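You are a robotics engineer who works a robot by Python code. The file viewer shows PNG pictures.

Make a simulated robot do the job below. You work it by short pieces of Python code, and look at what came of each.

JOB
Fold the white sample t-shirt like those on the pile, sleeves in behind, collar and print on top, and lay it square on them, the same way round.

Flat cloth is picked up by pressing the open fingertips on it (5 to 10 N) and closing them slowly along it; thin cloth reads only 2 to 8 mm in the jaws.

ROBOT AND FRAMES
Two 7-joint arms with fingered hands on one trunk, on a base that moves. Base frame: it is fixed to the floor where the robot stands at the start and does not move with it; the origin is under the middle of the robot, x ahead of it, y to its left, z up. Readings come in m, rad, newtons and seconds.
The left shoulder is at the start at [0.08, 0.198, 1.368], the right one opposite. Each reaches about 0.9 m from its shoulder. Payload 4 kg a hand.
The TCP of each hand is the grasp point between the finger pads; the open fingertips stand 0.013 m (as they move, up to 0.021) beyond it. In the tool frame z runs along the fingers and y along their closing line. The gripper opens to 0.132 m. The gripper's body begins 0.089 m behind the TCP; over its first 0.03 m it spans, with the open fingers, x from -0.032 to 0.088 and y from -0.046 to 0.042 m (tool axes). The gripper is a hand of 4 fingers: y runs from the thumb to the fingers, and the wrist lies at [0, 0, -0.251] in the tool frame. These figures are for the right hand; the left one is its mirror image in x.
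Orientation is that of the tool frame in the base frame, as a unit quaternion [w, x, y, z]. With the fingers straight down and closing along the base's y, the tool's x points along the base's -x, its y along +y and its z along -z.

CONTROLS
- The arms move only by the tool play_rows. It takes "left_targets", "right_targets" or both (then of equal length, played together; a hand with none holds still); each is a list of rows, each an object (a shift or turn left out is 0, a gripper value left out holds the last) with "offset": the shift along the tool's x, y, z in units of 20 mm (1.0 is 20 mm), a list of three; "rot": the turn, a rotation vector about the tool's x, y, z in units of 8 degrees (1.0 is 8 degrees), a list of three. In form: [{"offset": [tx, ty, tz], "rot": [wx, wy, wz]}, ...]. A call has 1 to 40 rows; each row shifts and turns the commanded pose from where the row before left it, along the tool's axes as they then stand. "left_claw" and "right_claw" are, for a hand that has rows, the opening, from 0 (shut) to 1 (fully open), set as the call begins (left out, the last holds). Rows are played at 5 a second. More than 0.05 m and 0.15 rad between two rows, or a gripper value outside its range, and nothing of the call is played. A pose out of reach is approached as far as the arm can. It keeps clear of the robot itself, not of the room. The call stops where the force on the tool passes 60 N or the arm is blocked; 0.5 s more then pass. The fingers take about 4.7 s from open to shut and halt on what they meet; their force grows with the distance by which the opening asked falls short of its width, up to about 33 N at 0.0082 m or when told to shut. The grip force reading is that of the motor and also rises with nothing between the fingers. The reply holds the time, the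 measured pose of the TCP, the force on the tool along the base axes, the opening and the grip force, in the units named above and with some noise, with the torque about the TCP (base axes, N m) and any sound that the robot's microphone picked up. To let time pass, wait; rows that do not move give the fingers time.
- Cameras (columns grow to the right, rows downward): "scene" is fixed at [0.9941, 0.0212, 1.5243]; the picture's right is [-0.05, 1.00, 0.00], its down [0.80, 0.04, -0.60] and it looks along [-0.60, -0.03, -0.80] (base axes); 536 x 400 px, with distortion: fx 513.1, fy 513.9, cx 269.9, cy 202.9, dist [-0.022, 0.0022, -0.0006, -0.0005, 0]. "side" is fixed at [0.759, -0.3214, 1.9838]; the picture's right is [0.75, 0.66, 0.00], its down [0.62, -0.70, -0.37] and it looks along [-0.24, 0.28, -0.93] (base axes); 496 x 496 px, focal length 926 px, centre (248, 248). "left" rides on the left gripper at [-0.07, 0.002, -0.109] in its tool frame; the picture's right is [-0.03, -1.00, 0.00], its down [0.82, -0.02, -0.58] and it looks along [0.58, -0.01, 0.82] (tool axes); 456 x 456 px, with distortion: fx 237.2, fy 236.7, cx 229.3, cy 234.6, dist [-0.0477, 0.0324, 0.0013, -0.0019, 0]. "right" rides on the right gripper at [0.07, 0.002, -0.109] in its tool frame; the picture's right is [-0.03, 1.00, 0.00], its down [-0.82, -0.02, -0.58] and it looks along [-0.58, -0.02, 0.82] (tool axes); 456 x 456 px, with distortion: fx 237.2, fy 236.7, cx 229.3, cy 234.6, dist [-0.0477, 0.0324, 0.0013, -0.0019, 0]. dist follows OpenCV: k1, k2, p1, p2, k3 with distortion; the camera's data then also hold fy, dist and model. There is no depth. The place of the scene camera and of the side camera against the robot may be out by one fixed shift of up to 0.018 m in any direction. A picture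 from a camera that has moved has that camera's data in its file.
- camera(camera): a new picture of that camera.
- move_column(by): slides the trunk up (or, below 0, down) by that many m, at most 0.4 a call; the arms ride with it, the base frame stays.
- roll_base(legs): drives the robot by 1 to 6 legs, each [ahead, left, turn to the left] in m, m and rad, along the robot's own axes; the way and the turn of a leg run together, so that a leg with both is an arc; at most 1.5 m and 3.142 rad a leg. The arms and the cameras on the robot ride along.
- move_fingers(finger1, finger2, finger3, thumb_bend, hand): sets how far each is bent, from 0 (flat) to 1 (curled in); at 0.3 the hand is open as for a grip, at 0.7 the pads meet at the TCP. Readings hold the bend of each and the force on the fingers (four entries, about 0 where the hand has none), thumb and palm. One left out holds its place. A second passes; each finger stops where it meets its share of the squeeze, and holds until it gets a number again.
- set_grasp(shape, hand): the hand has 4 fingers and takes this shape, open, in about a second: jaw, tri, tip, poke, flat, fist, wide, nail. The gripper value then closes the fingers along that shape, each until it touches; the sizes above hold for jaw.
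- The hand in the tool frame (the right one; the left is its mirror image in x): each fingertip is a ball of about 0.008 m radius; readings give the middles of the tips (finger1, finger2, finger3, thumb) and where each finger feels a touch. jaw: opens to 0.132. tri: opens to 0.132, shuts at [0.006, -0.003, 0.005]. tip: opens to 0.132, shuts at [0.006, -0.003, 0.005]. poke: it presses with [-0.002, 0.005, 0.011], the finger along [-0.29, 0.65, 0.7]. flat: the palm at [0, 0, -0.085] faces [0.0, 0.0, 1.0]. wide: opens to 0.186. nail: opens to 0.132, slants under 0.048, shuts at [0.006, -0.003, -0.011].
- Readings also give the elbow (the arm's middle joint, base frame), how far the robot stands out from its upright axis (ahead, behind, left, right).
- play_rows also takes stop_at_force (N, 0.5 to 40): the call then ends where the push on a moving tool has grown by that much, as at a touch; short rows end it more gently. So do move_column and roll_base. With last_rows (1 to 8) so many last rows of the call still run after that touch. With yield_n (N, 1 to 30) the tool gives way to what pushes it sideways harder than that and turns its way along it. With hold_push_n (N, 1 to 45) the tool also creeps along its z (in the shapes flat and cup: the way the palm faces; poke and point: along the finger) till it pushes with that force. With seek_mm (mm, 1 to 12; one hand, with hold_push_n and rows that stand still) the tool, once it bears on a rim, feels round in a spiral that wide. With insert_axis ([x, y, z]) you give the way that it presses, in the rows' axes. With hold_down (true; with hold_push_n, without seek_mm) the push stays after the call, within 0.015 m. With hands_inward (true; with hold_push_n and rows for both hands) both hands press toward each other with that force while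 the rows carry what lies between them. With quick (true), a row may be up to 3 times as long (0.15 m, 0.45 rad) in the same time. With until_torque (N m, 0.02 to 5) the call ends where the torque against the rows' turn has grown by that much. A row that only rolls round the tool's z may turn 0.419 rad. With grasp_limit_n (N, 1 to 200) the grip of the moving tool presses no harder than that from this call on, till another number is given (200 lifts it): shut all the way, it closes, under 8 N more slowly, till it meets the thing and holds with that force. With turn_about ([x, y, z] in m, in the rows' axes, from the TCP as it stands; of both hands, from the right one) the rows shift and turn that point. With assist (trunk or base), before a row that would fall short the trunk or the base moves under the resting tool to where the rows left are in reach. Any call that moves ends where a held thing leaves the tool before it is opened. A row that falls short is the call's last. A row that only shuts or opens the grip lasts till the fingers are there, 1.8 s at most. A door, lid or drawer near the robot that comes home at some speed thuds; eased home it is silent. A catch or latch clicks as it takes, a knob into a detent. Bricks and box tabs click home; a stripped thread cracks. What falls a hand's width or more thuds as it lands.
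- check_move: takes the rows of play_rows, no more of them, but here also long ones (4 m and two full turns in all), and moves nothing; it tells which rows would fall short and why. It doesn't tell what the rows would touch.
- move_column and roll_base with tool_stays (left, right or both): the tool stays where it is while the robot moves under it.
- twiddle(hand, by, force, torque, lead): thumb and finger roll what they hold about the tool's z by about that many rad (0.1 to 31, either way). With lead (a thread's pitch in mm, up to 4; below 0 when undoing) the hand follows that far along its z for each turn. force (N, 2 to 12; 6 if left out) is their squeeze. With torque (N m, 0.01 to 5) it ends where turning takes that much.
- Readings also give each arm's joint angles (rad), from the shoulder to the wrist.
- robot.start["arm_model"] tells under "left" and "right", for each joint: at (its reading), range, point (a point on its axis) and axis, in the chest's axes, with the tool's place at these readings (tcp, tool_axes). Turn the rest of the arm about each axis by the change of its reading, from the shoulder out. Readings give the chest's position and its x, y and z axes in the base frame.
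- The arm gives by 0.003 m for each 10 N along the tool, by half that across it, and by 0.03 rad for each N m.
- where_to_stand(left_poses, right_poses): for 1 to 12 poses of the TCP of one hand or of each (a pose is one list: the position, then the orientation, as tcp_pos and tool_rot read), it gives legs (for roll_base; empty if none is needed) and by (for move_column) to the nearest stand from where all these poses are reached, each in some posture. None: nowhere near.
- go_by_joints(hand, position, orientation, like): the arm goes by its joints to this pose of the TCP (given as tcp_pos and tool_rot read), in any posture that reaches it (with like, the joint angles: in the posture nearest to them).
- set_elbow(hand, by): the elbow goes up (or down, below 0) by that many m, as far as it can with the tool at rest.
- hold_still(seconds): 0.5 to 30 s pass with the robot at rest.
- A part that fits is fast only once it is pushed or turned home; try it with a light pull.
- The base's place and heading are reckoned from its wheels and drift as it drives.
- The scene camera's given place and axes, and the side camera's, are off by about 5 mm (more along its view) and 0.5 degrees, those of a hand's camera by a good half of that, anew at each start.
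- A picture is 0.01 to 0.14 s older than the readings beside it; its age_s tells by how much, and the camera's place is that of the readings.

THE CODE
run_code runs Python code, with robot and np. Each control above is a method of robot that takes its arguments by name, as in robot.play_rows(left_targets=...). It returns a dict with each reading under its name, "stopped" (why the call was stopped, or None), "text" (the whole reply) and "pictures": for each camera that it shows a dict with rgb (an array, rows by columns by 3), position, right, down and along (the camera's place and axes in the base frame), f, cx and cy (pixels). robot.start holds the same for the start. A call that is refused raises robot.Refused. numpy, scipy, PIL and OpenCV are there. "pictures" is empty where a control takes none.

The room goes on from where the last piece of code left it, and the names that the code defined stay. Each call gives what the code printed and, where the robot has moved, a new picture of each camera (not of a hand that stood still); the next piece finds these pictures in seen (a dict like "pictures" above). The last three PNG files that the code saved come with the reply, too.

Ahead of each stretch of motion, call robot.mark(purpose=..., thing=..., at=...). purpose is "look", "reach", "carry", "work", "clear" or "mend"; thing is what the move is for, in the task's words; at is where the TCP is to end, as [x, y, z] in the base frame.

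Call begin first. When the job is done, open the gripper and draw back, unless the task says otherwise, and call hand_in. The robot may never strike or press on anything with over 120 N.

Request:
begin()

```text
The code runs in /workdir/runs/start0.
time_s: 0.0
left_tcp_pos: [0.3609, 0.1431, 1.0206]
left_tool_rot: [0.0, 0.0, 1.0, 0.0]
left_ft_force: [0.0, 0.0, 0.0]
left_torque: [0.0, 0.0, 0.0]
left_width: 0.1319
left_finger_force: 0.1
left_shape: jaw
left_bend: [0.3, 0.3, 0.3, 0.3]
left_finger forces: [0.1, 0.0, 0.0, 0.1, 0.0, 0.1]
left_fingertips: [[-0.0183, 0.0738, 0.0049], [0.0178, 0.0739, 0.0047], [0.018, -0.0742, 0.0053], [-0.0181, -0.0738, 0.0052]]
left_joint angles: [-0.192, -0.949, 1.635, 1.36, 1.908, 2.796, -2.613]
left_elbow: [0.078, 0.198, 1.163]
right_tcp_pos: [0.3466, -0.1734, 1.0205]
right_tool_rot: [-0.001, 0.001, 1.0, 0.001]
right_ft_force: [0.0, 0.0, 0.0]
right_torque: [0.0, 0.0, 0.0]
right_width: 0.1319
right_finger_force: 0.1
right_shape: jaw
right_bend: [0.3, 0.3, 0.3, 0.3]
right_finger forces: [0.1, 0.0, 0.0, 0.1, 0.0, 0.0]
right_fingertips: [[0.0182, 0.074, 0.0051], [-0.0185, 0.0746, 0.0052], [-0.0179, -0.0739, 0.0054], [0.018, -0.074, 0.0046]]
right_joint angles: [-0.089, -1.007, 1.597, 1.47, 1.85, 2.859, 0.37]
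right_elbow: [0.061, -0.199, 1.159]
trunk travel left (down, up): [-0.777, 0.063]
robot x, y, heading: [-0.0014, 0.001, -0.001]
stands out: [0.46, 0.28, 0.29, 0.28]
chest position: [0.0005, 0.0, 1.3701]
chest axes: [[1.0, 0.0, -0.0004], [0.0, 1.0, 0.0], [0.0004, 0.0, 1.0]]
at 0 s; pictures: scene, right, left, side
```

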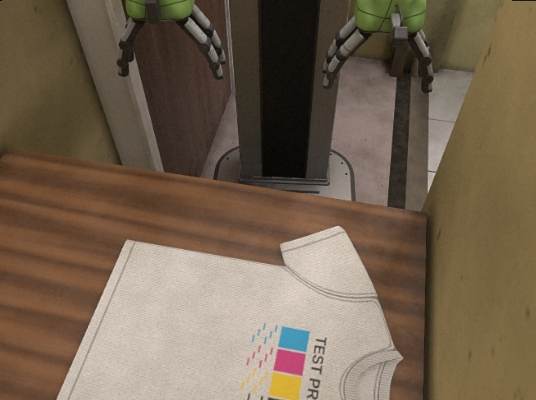

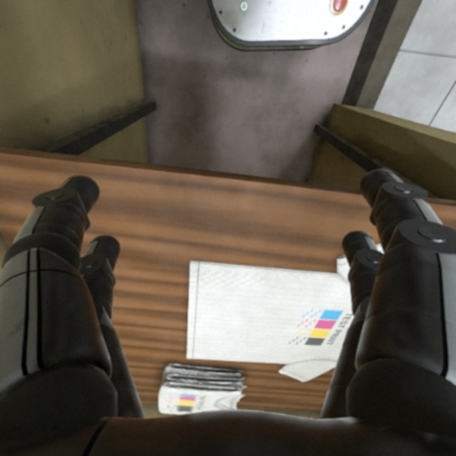

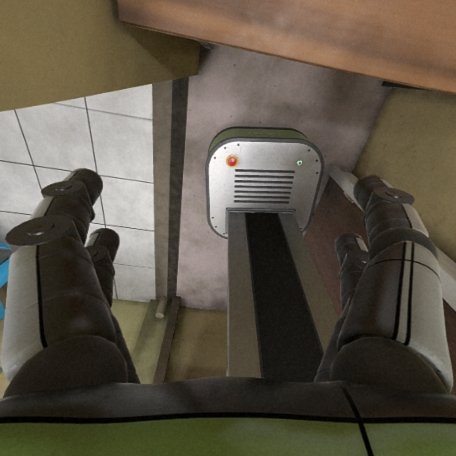

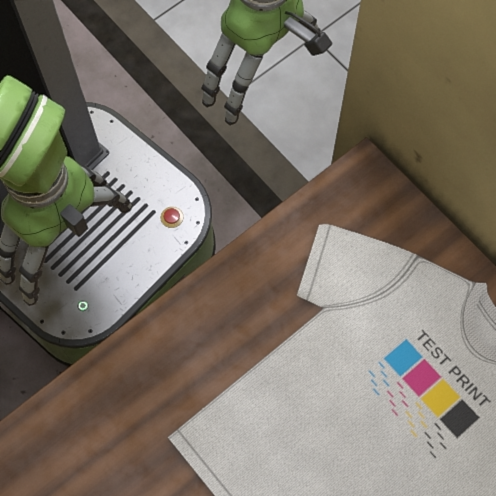

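```python
import numpy as np, cv2
from PIL import Image
S=robot.start
print(S.keys())
for k,p in S['pictures'].items():
    print(k,{a:(b if a!='rgb' else b.shape) for a,b in p.items()})
print(S['arm_model'])
def save(img,name,sc=2,crop=None):
    if crop is not None:
        x0,y0,x1,y1=crop; img=img[y0:y1,x0:x1]
    Image.fromarray(cv2.resize(np.ascontiguousarray(img),None,fx=sc,fy=sc,interpolation=cv2.INTER_CUBIC)).save(name)
save(S['pictures']['right']['rgb'],'r0.png',5,(140,230,380,440))
save(S['pictures']['scene']['rgb'],'s0.png',2)
save(S['pictures']['side']['rgb'],'d0.png',2)
```

```text
dict_keys(['stopped', 'text', 'time_s', 'left_tcp_pos', 'left_tool_rot', 'left_ft_force', 'left_torque', 'left_width', 'left_finger_force', 'left_shape', 'left_bend', 'left_finger forces', 'left_fingertips', 'left_joint angles', 'left_elbow', 'right_tcp_pos', 'right_tool_rot', 'right_ft_force', 'right_torque', 'right_width', 'right_finger_force', 'right_shape', 'right_bend', 'right_finger forces', 'right_fingertips', 'right_joint angles', 'right_elbow', 'trunk travel left (down, up)', 'robot x, y, heading', 'stands out', 'chest position', 'chest axes', 'pictures', 'arm_model'])
scene {'position': array([0.9941, 0.0212, 1.5243]), 'right': array([-0.0483,  0.9988,  0.    ]), 'down': array([ 0.802 ,  0.0388, -0.5961]), 'along': array([-0.5954, -0.0288, -0.8029]), 'f': 513.1, 'cx': 269.9, 'cy': 202.9, 'fy': 513.9, 'dist': array([-0.022 ,  0.0022, -0.0006, -0.0005,  0.    ]), 'model': 'radial', 'age_s': 0.07, 'rgb': (400, 536, 3)}
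right {'position': array([ 0.2768, -0.1713,  1.1301]), 'right': array([0.0283, 0.9996, 0.0014]), 'down': array([ 0.8179, -0.0239,  0.5749]), 'along': array([ 0.5747, -0.015 , -0.8182]), 'f': 237.2, 'cx': 229.3, 'cy': 234.6, 'fy': 236.7, 'dist': array([-0.0477,  0.0324,  0.0013, -0.0019,  0.    ]), 'model': 'radial', 'age_s': 0.086, 'rgb': (456, 456, 3)}
left {'position': array([0.4303, 0.1448, 1.1291]), 'right': array([ 2.490e-02, -9.997e-01, -5.000e-04]), 'down': array([-0.8152, -0.0206,  0.5788]), 'along': array([-0.5786, -0.0141, -0.8155]), 'f': 237.2, 'cx': 229.3, 'cy': 234.6, 'fy': 236.7, 'dist': array([-0.0477,  0.0324,  0.0013, -0.0019,  0.    ]), 'model': 'radial', 'age_s': 0.095, 'rgb': (456, 456, 3)}
side {'position': array([ 0.759 , -0.3214,  1.9838]), 'right': array([0.7497, 0.6618, 0.    ]), 'down': array([ 0.6152, -0.6969, -0.3686]), 'along': array([-0.2439,  0.2763, -0.9296]), 'f': 925.5, 'cx': 248.0, 'cy': 248.0, 'age_s': 0.071, 'rgb': (496, 496, 3)}
{'left': {'at': [-0.19181, -0.94981, 1.63468, 1.35909, 1.90712, 2.79532, -2.61293], 'range': [[-1.8675, 1.8675], [-1.15192, 2.16421], [-0.45379, 1.65806], [0.03491, 2.56563], [-2.86234, 2.86234], [-2.86234, 2.86234], [-3.00197, 3.00197]], 'point': [[0.0795, 0.1976, 0.098], [0.0795, 0.1976, -0.002], [-0.0545, 0.2236, -0.0998], [0.0772, 0.198, -0.207], [0.1786, 0.1783, -0.1945], [0.3599, 0.1431, -0.0999], [0.3599, 0.1431, -0.1699]], 'axis': [[-0.0004, 0.0, 1.0], [-0.1907, -0.9817, 0.0], [-0.1907, -0.9817, 0.0], [-0.1907, -0.9817, 0.0], [-0.8736, 0.1697, -0.4561], [-0.7485, 0.4364, 0.4994], [-0.001, 0.0, 1.0]], 'slides': [False, False, False, False, False, False, False], 'tcp': [0.3601, 0.1431, -0.3513], 'tool_axes': [[-1.0, -0.0005, -0.001], [-0.0006, 1.0, 0.0], [0.001, 0.0, -1.0]]}, 'right': {'at': [-0.08936,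 -1.00775, 1.59663, 1.46992, 1.84987, 2.85833, 0.36966], 'range': [[-1.8675, 1.8675], [-1.15192, 2.16421], [-0.45379, 1.65806], [0.03491, 2.56563], [-2.86234, 2.86234], [-2.86234, 2.86234], [-3.00197, 3.00197]], 'point': [[0.0795, -0.1975, 0.0981], [0.0795, -0.1975, -0.002], [-0.0619, -0.2102, -0.0917], [0.0609, -0.1992, -0.2113], [0.1636, -0.19, -0.1973], [0.3461, -0.1736, -0.0999], [0.346, -0.1735, -0.1699]], 'axis': [[0.0004, 0.0, -1.0], [0.0892, -0.996, 0.0001], [0.0892, -0.996, 0.0001], [0.0892, -0.996, 0.0001], [0.8796, 0.0788, 0.4692], [0.8077, 0.3118, -0.5005], [-0.0008, 0.0011, -1.0]], 'slides': [False, False, False, False, False, False, False], 'tcp': [0.3459, -0.1734, -0.3513], 'tool_axes': [[-1.0, 0.0019, 0.0008], [0.0019, 1.0, 0.0011], [-0.0008, 0.0011, -1.0]]}}
at 0 s; pictures: r0.png, s0.png, d0.png
```

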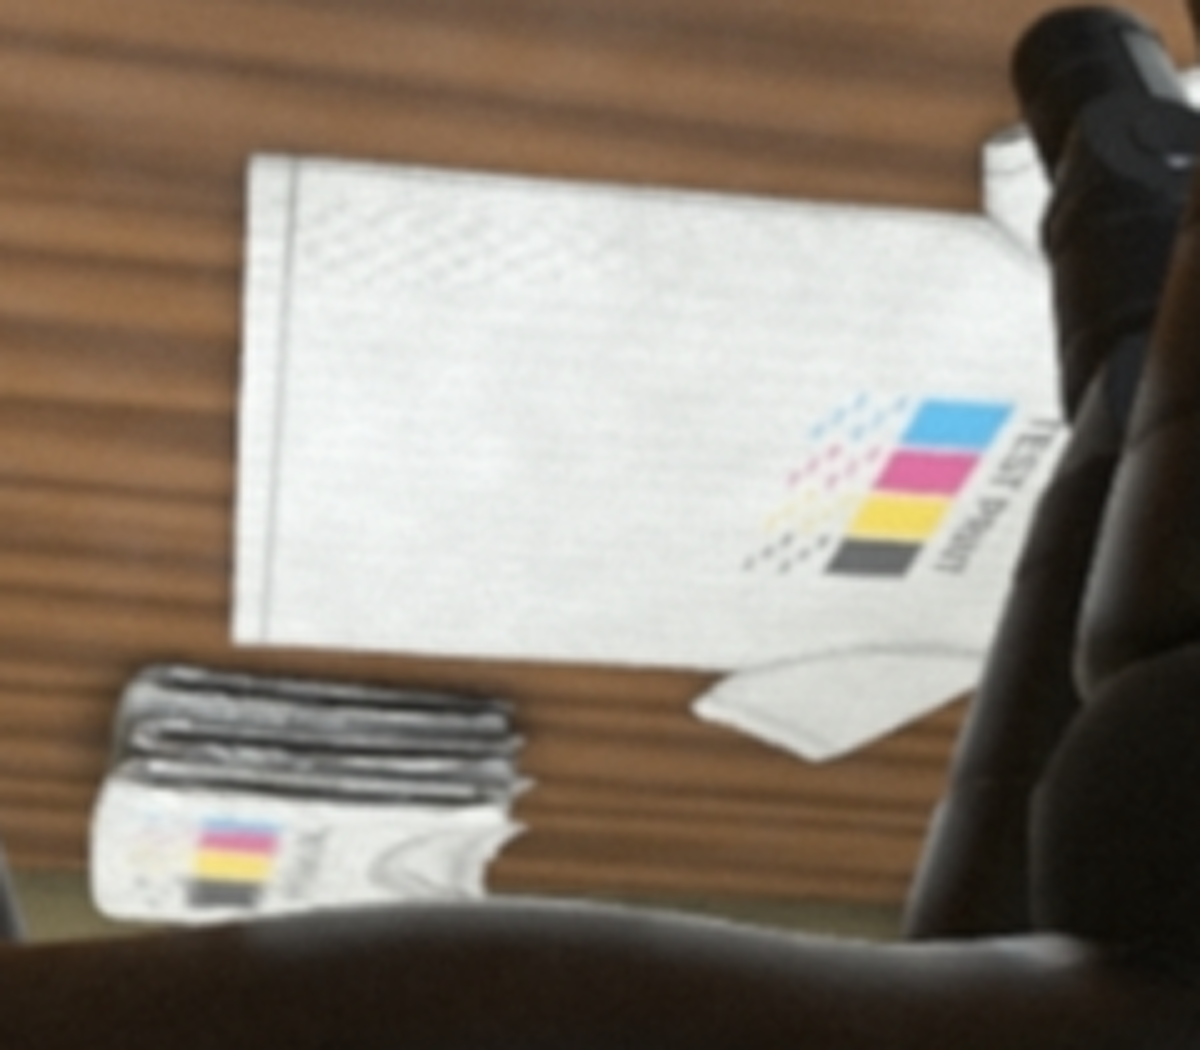

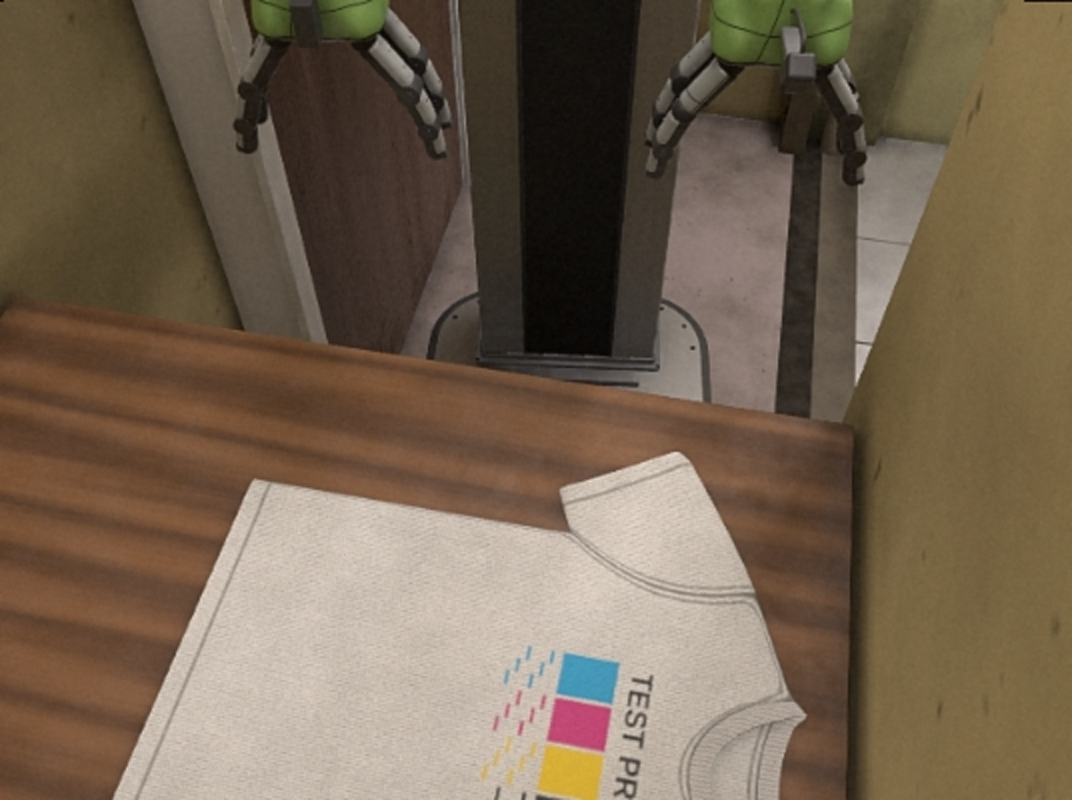

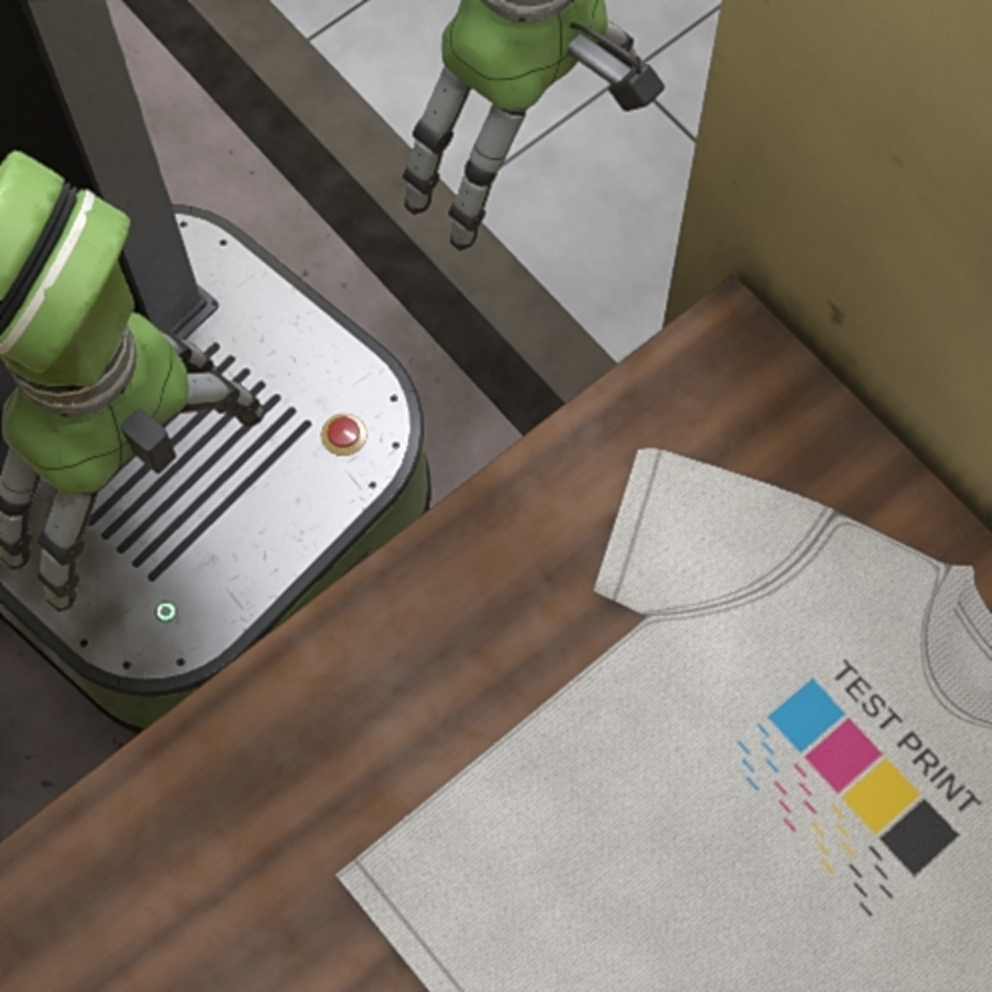

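```python
def KD(p):
    K=np.array([[p['f'],0,p['cx']],[0,p.get('fy',p['f']),p['cy']],[0,0,1.]])
    D=np.array(p.get('dist',np.zeros(5)),float)
    return K,D
def Rc(p): return np.array([p['right'],p['down'],p['along']],float)
def ray(p,uv):
    K,D=KD(p)
    n=cv2.undistortPointsIter(np.array([[uv]],float),K,D,None,None,(3,50,1e-9))[0,0]
    d=Rc(p).T@np.array([n[0],n[1],1.]); return np.array(p['position'],float),d/np.linalg.norm(d)
def onz(p,uv,z):
    o,d=ray(p,uv); return o+d*(z-o[2])/d[2]
def tri(lst):
    A=np.zeros((3,3));b=np.zeros(3);rs=[ray(p,uv) for p,uv in lst]
    for o,d in rs:
        M=np.eye(3)-np.outer(d,d);A+=M;b+=M@o
    X=np.linalg.solve(A,b)
    return X,[np.linalg.norm((np.eye(3)-np.outer(d,d))@(X-o)) for o,d in rs]
def proj(p,X):
    X=np.atleast_2d(np.array(X,float));K,D=KD(p)
    c=(X-np.array(p['position']))@Rc(p).T
    x=c[:,0]/c[:,2];y=c[:,1]/c[:,2];r2=x*x+y*y
    k1,k2,p1,p2,k3=D
    f=1+k1*r2+k2*r2**2+k3*r2**3
    xd=x*f+2*p1*x*y+p2*(r2+2*x*x);yd=y*f+p1*(r2+2*y*y)+2*p2*x*y
    uv=np.stack([K[0,0]*xd+K[0,2],K[1,1]*yd+K[1,2]],1)
    uv[(c[:,2]<=0.01)|(r2>3)]=-1000
    return uv
def ortho(p,z,xr=(0.3,1.3),yr=(-0.65,0.45),res=0.001,grid=0.1):
    # picture: up = +x , left = +y
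    xs=np.arange(xr[1],xr[0],-res);ys=np.arange(yr[1],yr[0],-res)
    Y,X=np.meshgrid(ys,xs)
    uv=proj(p,np.stack([X.ravel(),Y.ravel(),np.full(X.size,z)],1)).astype(np.float32)
    im=cv2.remap(np.ascontiguousarray(p['rgb']),uv[:,0].reshape(X.shape),uv[:,1].reshape(X.shape),cv2.INTER_CUBIC)
    if grid:
        for x in np.arange(np.ceil(xr[0]/grid)*grid,xr[1],grid):
            r=int(round((xr[1]-x)/res));cv2.line(im,(0,r),(im.shape[1],r),(0,255,0),1);cv2.putText(im,'%.2f'%x,(2,r-2),0,0.45,(255,255,0),1)
        for y in np.arange(np.ceil(yr[0]/grid)*grid,yr[1],grid):
            c=int(round((yr[1]-y)/res));cv2.line(im,(c,0),(c,im.shape[0]),(0,255,0),1);cv2.putText(im,'%.2f'%y,(c+2,12),0,0.45,(255,255,0),1)
    return im
P0=S['pictures'];sc,sd,rr=P0['scene'],P0['side'],P0['right']
np.set_printoptions(precision=4,suppress=True)
pts={'hem_near':[(sc,(254/2,479/2)),(sd,(336/2,875/2)),(rr,(140+250/5,230+153/5))],
'pit':[(sc,(569/2,532/2)),(sd,(645/2,616/2)),(rr,(140+987/5,230+215/5))],
'sl_low':[(sc,(559/2,488/2)),(sd,(594/2,590/2)),(rr,(140+984/5,230+143/5))],
'sl_top':[(sc,(681/2,452/2)),(sd,(638/2,449/2))],
'neck':[(sc,(806/2,716/2)),(sd,(972/2,566/2))],
'tablecorner':[(sc,(853/2,425/2)),(sd,(736/2,277/2))],
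'cyan':[(sc,(588/2,679/2)),(sd,(806/2,715/2)),(rr,(140+958/5,230+425/5))],
'mag':[(sc,(580/2,725/2)),(sd,(844/2,755/2)),(rr,(140+926/5,230+473/5))],
'yel':[(sc,(570/2,774/2)),(sd,(881/2,795/2)),(rr,(140+898/5,230+518/5))]}
for k,v in pts.items():
    print(k,tri(v), tri(v[:2])[0])
```

```text
hem_near (array([ 0.5497, -0.2383,  0.8159]), [np.float64(0.005265265699770457), np.float64(0.0063491752811557075), np.float64(0.009016267715157567)]) [ 0.5478 -0.2344  0.8093]
pit (array([0.5879, 0.0239, 0.8161]), [np.float64(0.0030928670079895366), np.float64(0.005490090350437638), np.float64(0.003938346485219773)]) [0.5834 0.0272 0.806 ]
sl_low (array([0.5505, 0.0141, 0.8188]), [np.float64(0.002238997548337789), np.float64(0.005045678267833572), np.float64(0.004818994356678929)]) [0.5468 0.0173 0.8123]
sl_top (array([0.5009, 0.1189, 0.8033]), [np.float64(0.002009029404002976), np.float64(0.002009029404003073)]) [0.5009 0.1189 0.8033]
neck (array([0.7254, 0.2015, 0.8039]), [np.float64(0.0024968078462842603), np.float64(0.0024968078462843523)]) [0.7254 0.2015 0.8039]
tablecorner (array([0.4679, 0.2678, 0.8059]), [np.float64(0.0016994983228408222), np.float64(0.001699498322840617)]) [0.4679 0.2678 0.8059]
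cyan (array([0.7094, 0.0403, 0.8195]), [np.float64(0.0035093968253626655), np.float64(0.005569071517566346), np.float64(0.004809956613691718)]) [0.7057 0.0447 0.807 ]
mag (array([0.7437, 0.0349, 0.8197]), [np.float64(0.003510900008097591), np.float64(0.005670125044928729), np.float64(0.005875283112374378)]) [0.7405 0.0396 0.8086]
yel (array([0.7774, 0.0292, 0.8203]), [np.float64(0.003732066024774978), np.float64(0.00625183947470723), np.float64(0.006145201805805802)]) [0.7747 0.0339 0.809 ]
at 0 s; pictures: none, as the robot has not moved
```

```python
from scipy.spatial.transform import Rotation as Rot
def q2R(q): return Rot.from_quat([q[1],q[2],q[3],q[0]]).as_matrix()
def tips(r,h):
    return np.array(r[h+'_tcp_pos'])+np.array(r[h+'_fingertips'])@q2R(r[h+'_tool_rot']).T
ims=[]
for cam,crop in (('scene',(100,30,460,110)),('side',(0,60,270,320))):
    p=P0[cam];s=4
    im=cv2.resize(p['rgb'],None,fx=s,fy=s,interpolation=cv2.INTER_CUBIC)
    for h in ('left','right'):
        for uv in proj(p,tips(S,h)):
            print(cam,h,uv)
            cv2.circle(im,(int((uv[0]+.5)*s),int((uv[1]+.5)*s)),3,(255,0,0),-1)
    x0,y0,x1,y1=crop
    Image.fromarray(im[y0*s:y1*s,x0*s:x1*s]).save(cam+'_t.png')
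Image.fromarray(ortho(rr,0.815,xr=(0.35,1.4))).save('o_r.png')
```

```text
scene left [419.6694  81.3265]
scene left [416.7837  65.7869]
scene left [320.8434  62.835 ]
scene left [321.3944  78.0715]
scene right [213.9322  53.5539]
scene right [211.5612  68.6747]
scene right [116.1895  65.7335]
scene right [121.2013  50.7618]
side left [305.9888  43.6893]
side left [283.8245  27.2362]
side left [203.2535 105.3809]
side left [225.8719 122.6482]
side right [ 95.4556 193.6015]
side right [118.5884 212.6465]
side right [ 23.4448 305.0486]
side right [  0.8726 284.4013]
at 0 s; pictures: scene_t.png, side_t.png, o_r.png
```

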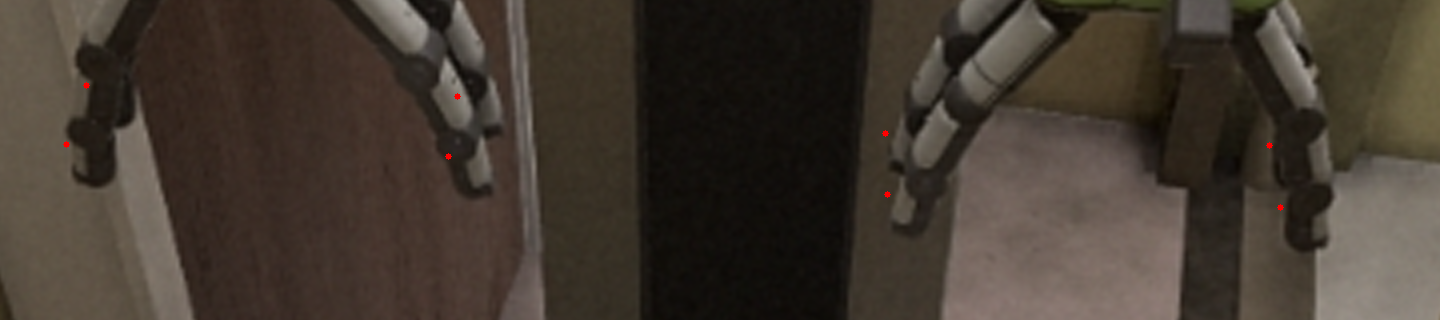

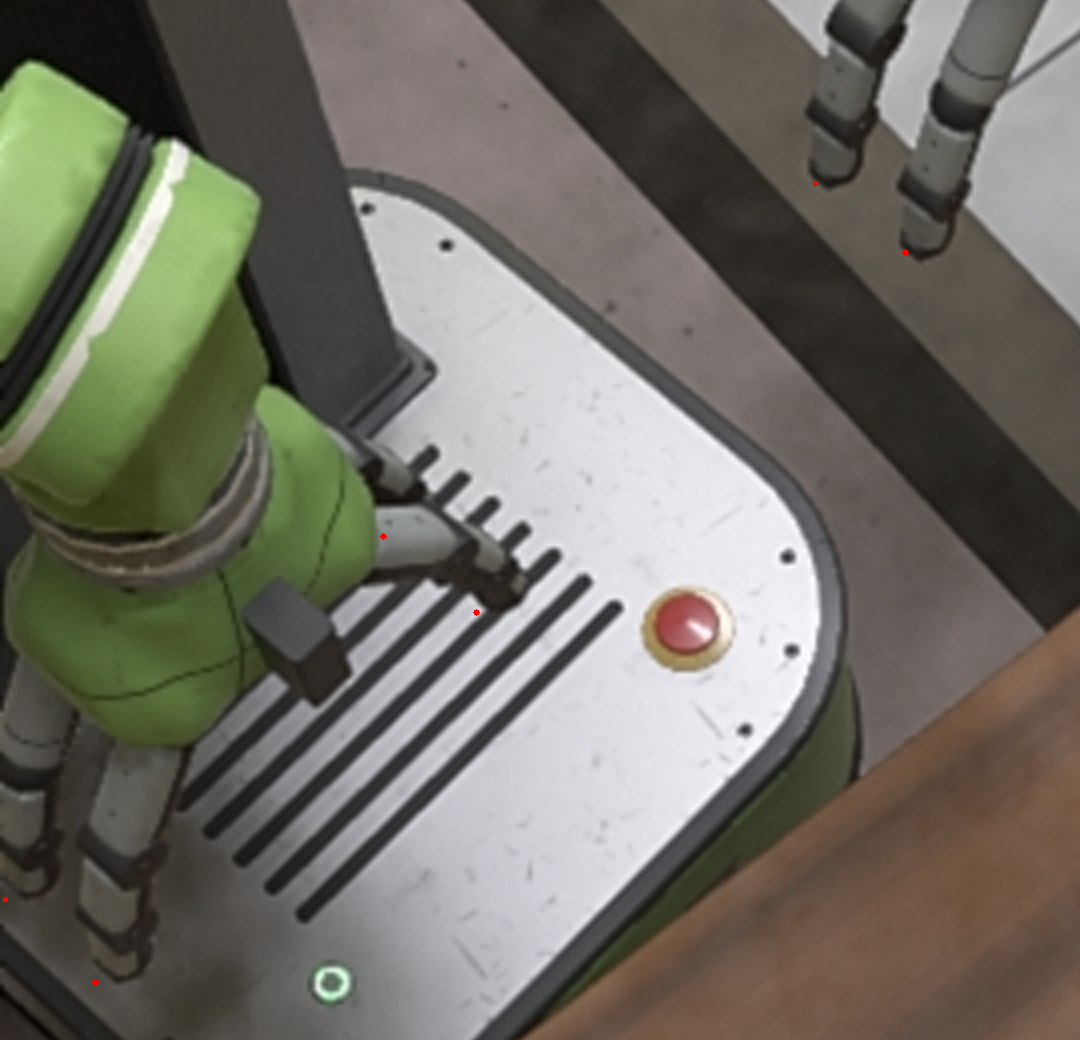

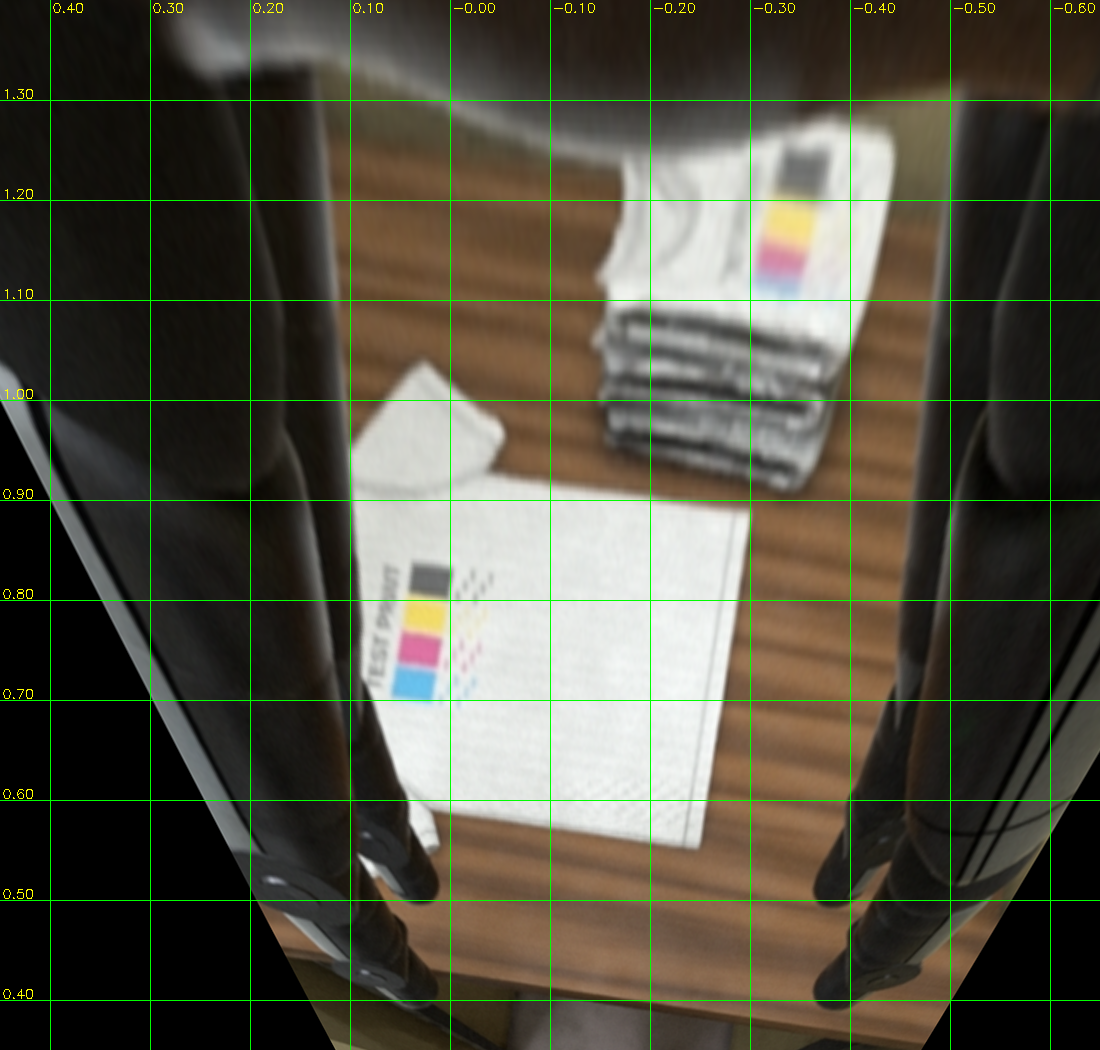

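```python
from scipy.optimize import least_squares
TL,TR=tips(S,'left'),tips(S,'right')
known=[('scene',TL[0],(426.3,87.5)),('scene',TL[3],(326.5,84)),('scene',TR[1],(217.5,74.5)),('scene',TR[2],(122.8,71.5)),
('side',TL[2],(207.8,100.8)),('side',TL[3],(230.8,118.8)),('side',TR[2],(29,299)),('side',TR[1],(124.5,207))]
nm={id(sc):'scene',id(sd):'side',id(rr):'right'}
def adj(p,dp,dr):
    q=dict(p);R=Rot.from_rotvec(dr).as_matrix()
    q['position']=np.array(p['position'])+dp
    for k in('right','down','along'):q[k]=R@np.array(p[k])
    return q
keys=list(pts)
def cams(x):
    return {'scene':adj(sc,x[0:3]+x[3:6],x[6:9]),'side':adj(sd,x[0:3]+x[9:12],x[12:15]),'right':adj(rr,x[15:18],x[18:21])}
def res(x):
    C=cams(x);r=[]
    for c,X,uv in known:r+=list((proj(C[c],X)[0]-uv)/1.0)
    for i,k in enumerate(keys):
        X=[x[22+2*i],x[23+2*i],x[21]]
        for p,uv in pts[k]:
            off=0.25 if p is not rr else 0.4
            r+=list((proj(C[nm[id(p)]],X)[0]-(np.array(uv)-off))/0.6)
    r+=list(x[0:3]/0.01)+list(x[3:6]/0.003)+list(x[6:9]/0.005)+list(x[9:12]/0.003)+list(x[12:15]/0.005)+list(x[15:18]/0.002)+list(x[18:21]/0.003)
    return np.array(r)
x0=np.r_[np.zeros(21),0.81,np.concatenate([tri(pts[k])[0][:2] for k in keys])]
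f=least_squares(res,x0);x=f.x
print(f.cost,x[:22].reshape(-1)[:21].reshape(7,3),x[21]);print({k:x[22+2*i:24+2*i] for i,k in enumerate(keys)})
CAL={'scene':(x[0:3]+x[3:6],x[6:9]),'side':(x[0:3]+x[9:12],x[12:15])}
C=cams(x);ZT=x[21]
a=ortho(C['scene'],ZT,xr=(0.3,1.0),yr=(-0.65,0.4));b=ortho(C['side'],ZT,xr=(0.3,1.0),yr=(-0.65,0.4))
Image.fromarray(a).save('o_s.png');Image.fromarray(b).save('o_d.png')
Image.fromarray(ortho(C['right'],ZT,xr=(0.3,1.35),yr=(-0.9,0.4))).save('o_r.png')
```

```text
12.567155798780325 [[-0.0021 -0.0078  0.0044]
 [-0.0018  0.0001  0.0002]
 [-0.0018  0.0031  0.0009]
 [ 0.0016 -0.0008  0.0002]
 [-0.0019 -0.0013 -0.0012]
 [ 0.0027  0.0012 -0.0007]
 [-0.0008 -0.0011  0.0021]] 0.8237291285302107
{'hem_near': array([ 0.5479, -0.2437]), 'pit': array([0.5847, 0.0155]), 'sl_low': array([0.5474, 0.0064]), 'sl_top': array([0.5049, 0.1048]), 'neck': array([0.7258, 0.1862]), 'tablecorner': array([0.4717, 0.2521]), 'cyan': array([0.7056, 0.0327]), 'mag': array([0.7398, 0.0276]), 'yel': array([0.7736, 0.0222])}
at 0 s; pictures: o_s.png, o_d.png, o_r.png
```

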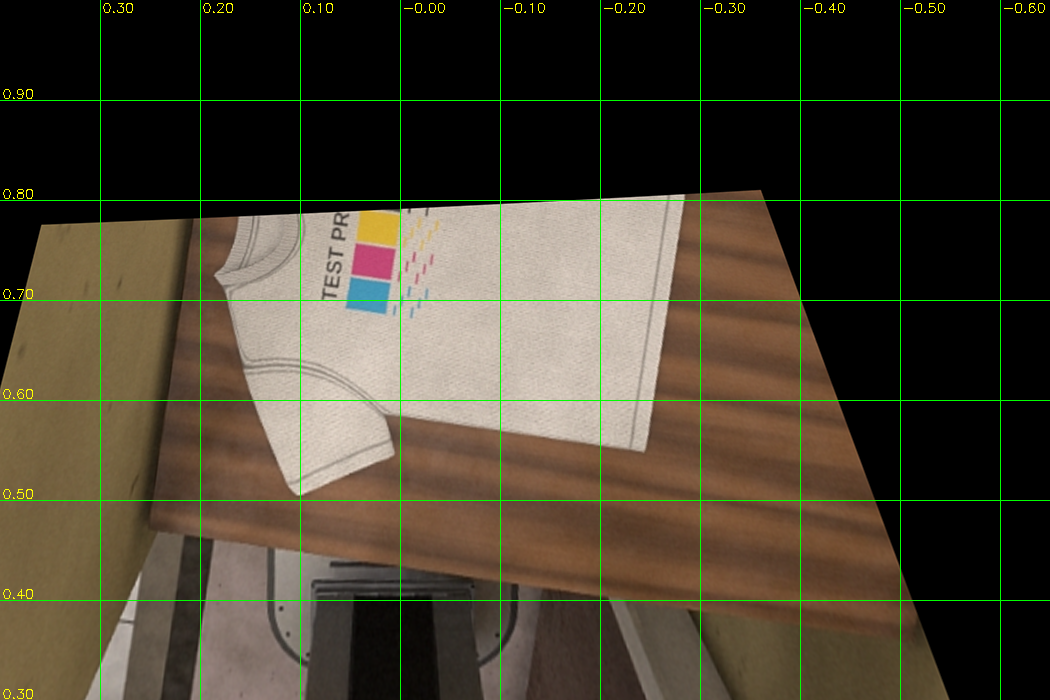

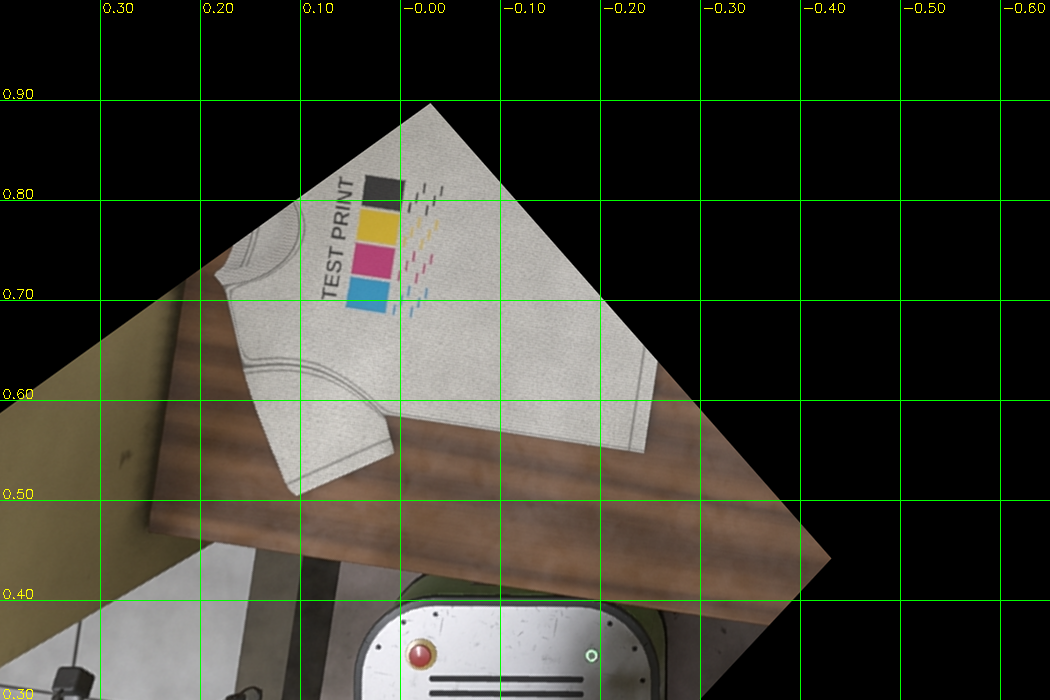

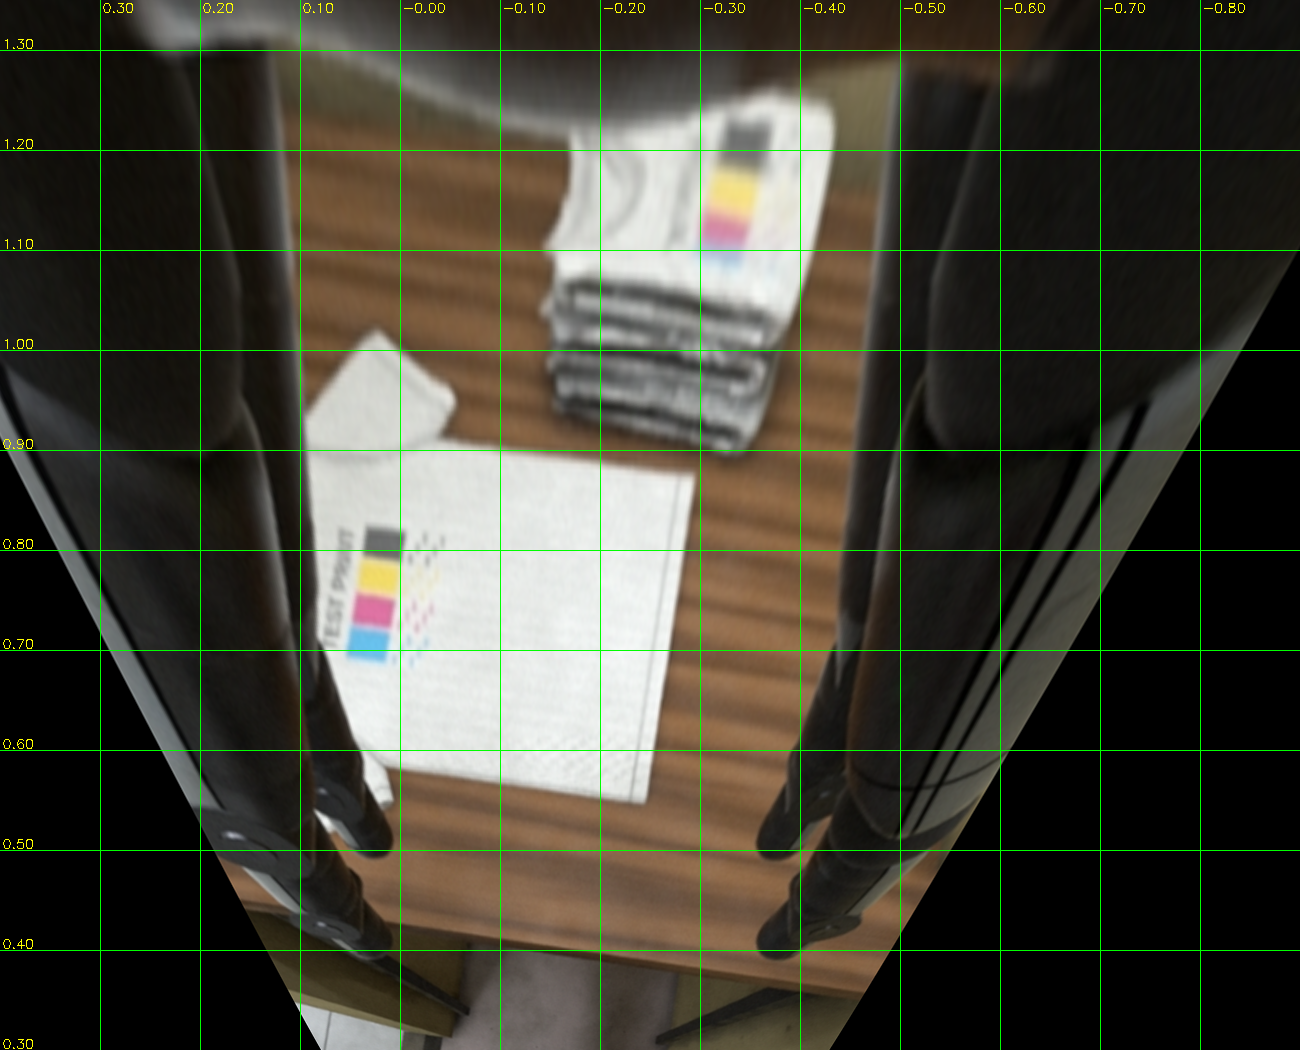

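```python
import os
print(os.cpu_count())
save(P0['left']['rgb'],'l0.png',2.4)
save(P0['right']['rgb'],'r0.png',2.4)
save(P0['scene']['rgb'],'s0.png',4,(180,100,460,230))
```

```text
2
at 0 s; pictures: l0.png, r0.png, s0.png
```

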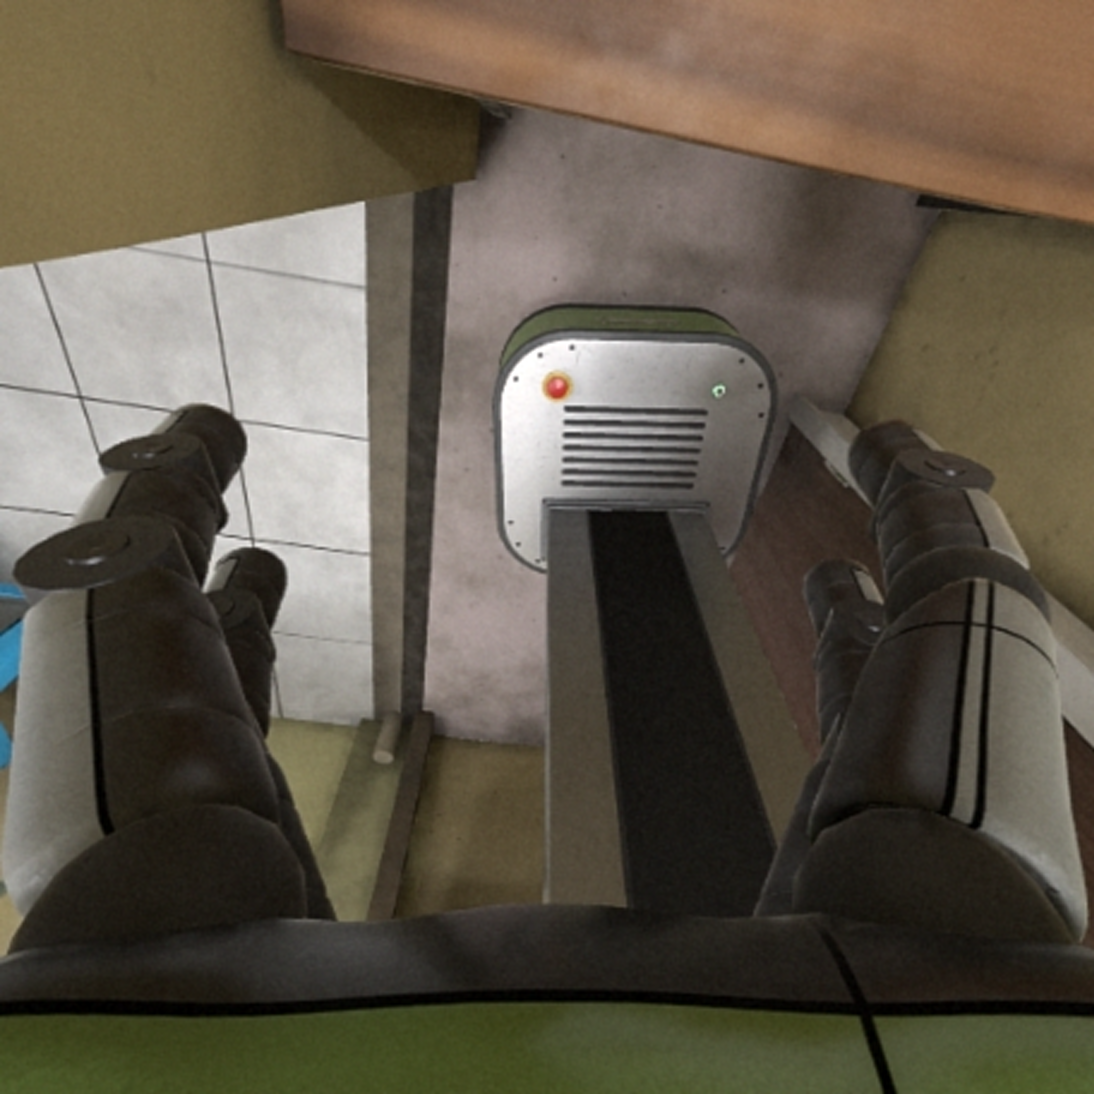

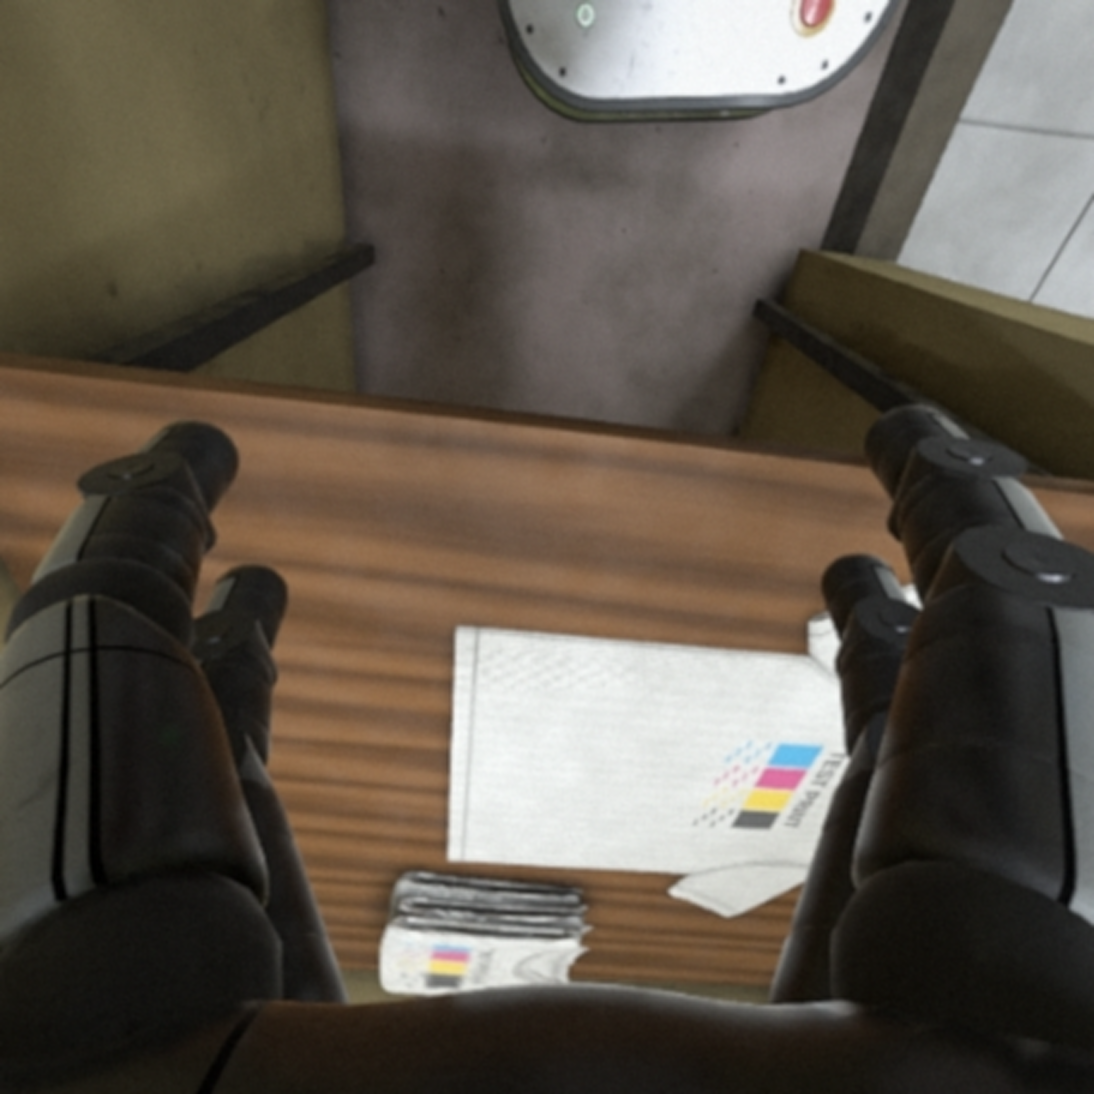

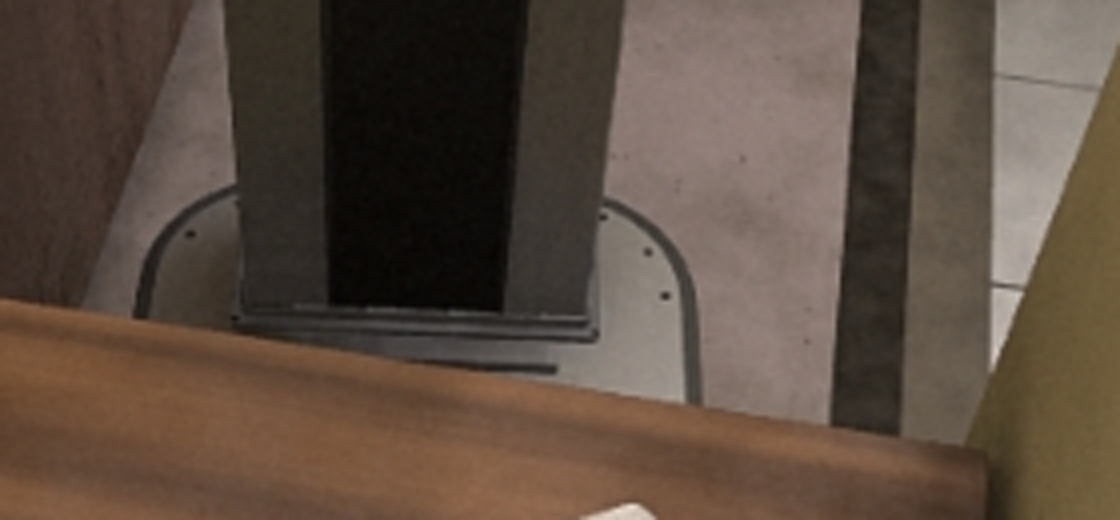

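```python
TH=np.radians(-8.2)
RT=Rot.from_euler('z',TH).as_matrix()   # table axes (u,v,z) in base
def T2B(p): return np.array(p,float)@RT.T
def B2T(p): return np.array(p,float)@RT
ll=P0['left'];cr=C['right'];cs=C['scene'];cd=C['side']
k=2.4
for n,p,uv in [('legR foot',cr,(372/k,255/k)),('legL foot',cr,(757/k,308/k)),('wallL corner',cr,(803/k,251/k)),('wallR',cr,(340/k,150/k)),('wallR',cr,(355/k,380/k)),('wallL corner l',ll,(475/k,180/k)),('doorframe',ll,(790/k,405/k)),('wallR l',ll,(940/k,212/k))]:
    print(n,B2T(onz(p,uv,0)))
print('estop',tri([(ll,(557/k,387/k)),(cd,(171.5,216)),(cr,(813/k,12/k))]))
print('col L',tri([(ll,(548/k,506/k)),(cs,(180+590/4,100+320/4))]))
print('col R',tri([(ll,(706/k,511/k)),(cs,(180+240/4,100+315/4))]))
for uv in [(493,420),(777,400),(630,333),(630,304)]:
    print(onz(ll,(uv[0]/k,uv[1]/k),0.29))
def orthoT(p,z,ur=(0.35,1.3),vr=(-0.5,0.35),res=0.001,grid=0.05,col=(0,255,0)):
    q=dict(p)
    for kk in('position','right','down','along'):q[kk]=B2T(p[kk])
    return ortho(q,z,ur,vr,res,grid)
Image.fromarray(orthoT(cr,ZT,grid=0.1)).save('a.png')
Image.fromarray(orthoT(cr,ZT+0.06,ur=(0.8,1.25),vr=(-0.35,0.1),res=0.0005)).save('b.png')
Image.fromarray(orthoT(cd,ZT,ur=(0.4,0.95),vr=(-0.25,0.35),res=0.0006)).save('c.png')
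```

```text
legR foot [ 0.4617 -0.4264  0.    ]
legL foot [0.4662 0.2805 0.    ]
wallL corner [0.3638 0.332  0.    ]
wallR [ 0.3131 -0.4688  0.    ]
wallR [ 0.6918 -0.4728  0.    ]
wallL corner l [0.3669 0.3249 0.    ]
doorframe [ 0.091  -0.3476  0.    ]
wallR l [ 0.4578 -0.4652  0.    ]
estop (array([0.1451, 0.1291, 0.2603]), [np.float64(0.0026380961015180266), np.float64(0.0011853245418881361), np.float64(0.002556870443906426)])
col L (array([-0.0662,  0.1409,  0.2518]), [np.float64(0.004615248929972082), np.float64(0.004615248929971959)])
col R (array([-0.0711, -0.1428,  0.241 ]), [np.float64(0.007168306693530977), np.float64(0.007168306693531015)])
[0.1031 0.2251 0.29  ]
[ 0.1477 -0.2061  0.29  ]
[0.2376 0.0274 0.29  ]
[0.2761 0.0312 0.29  ]
at 0 s; pictures: a.png, b.png, c.png
```

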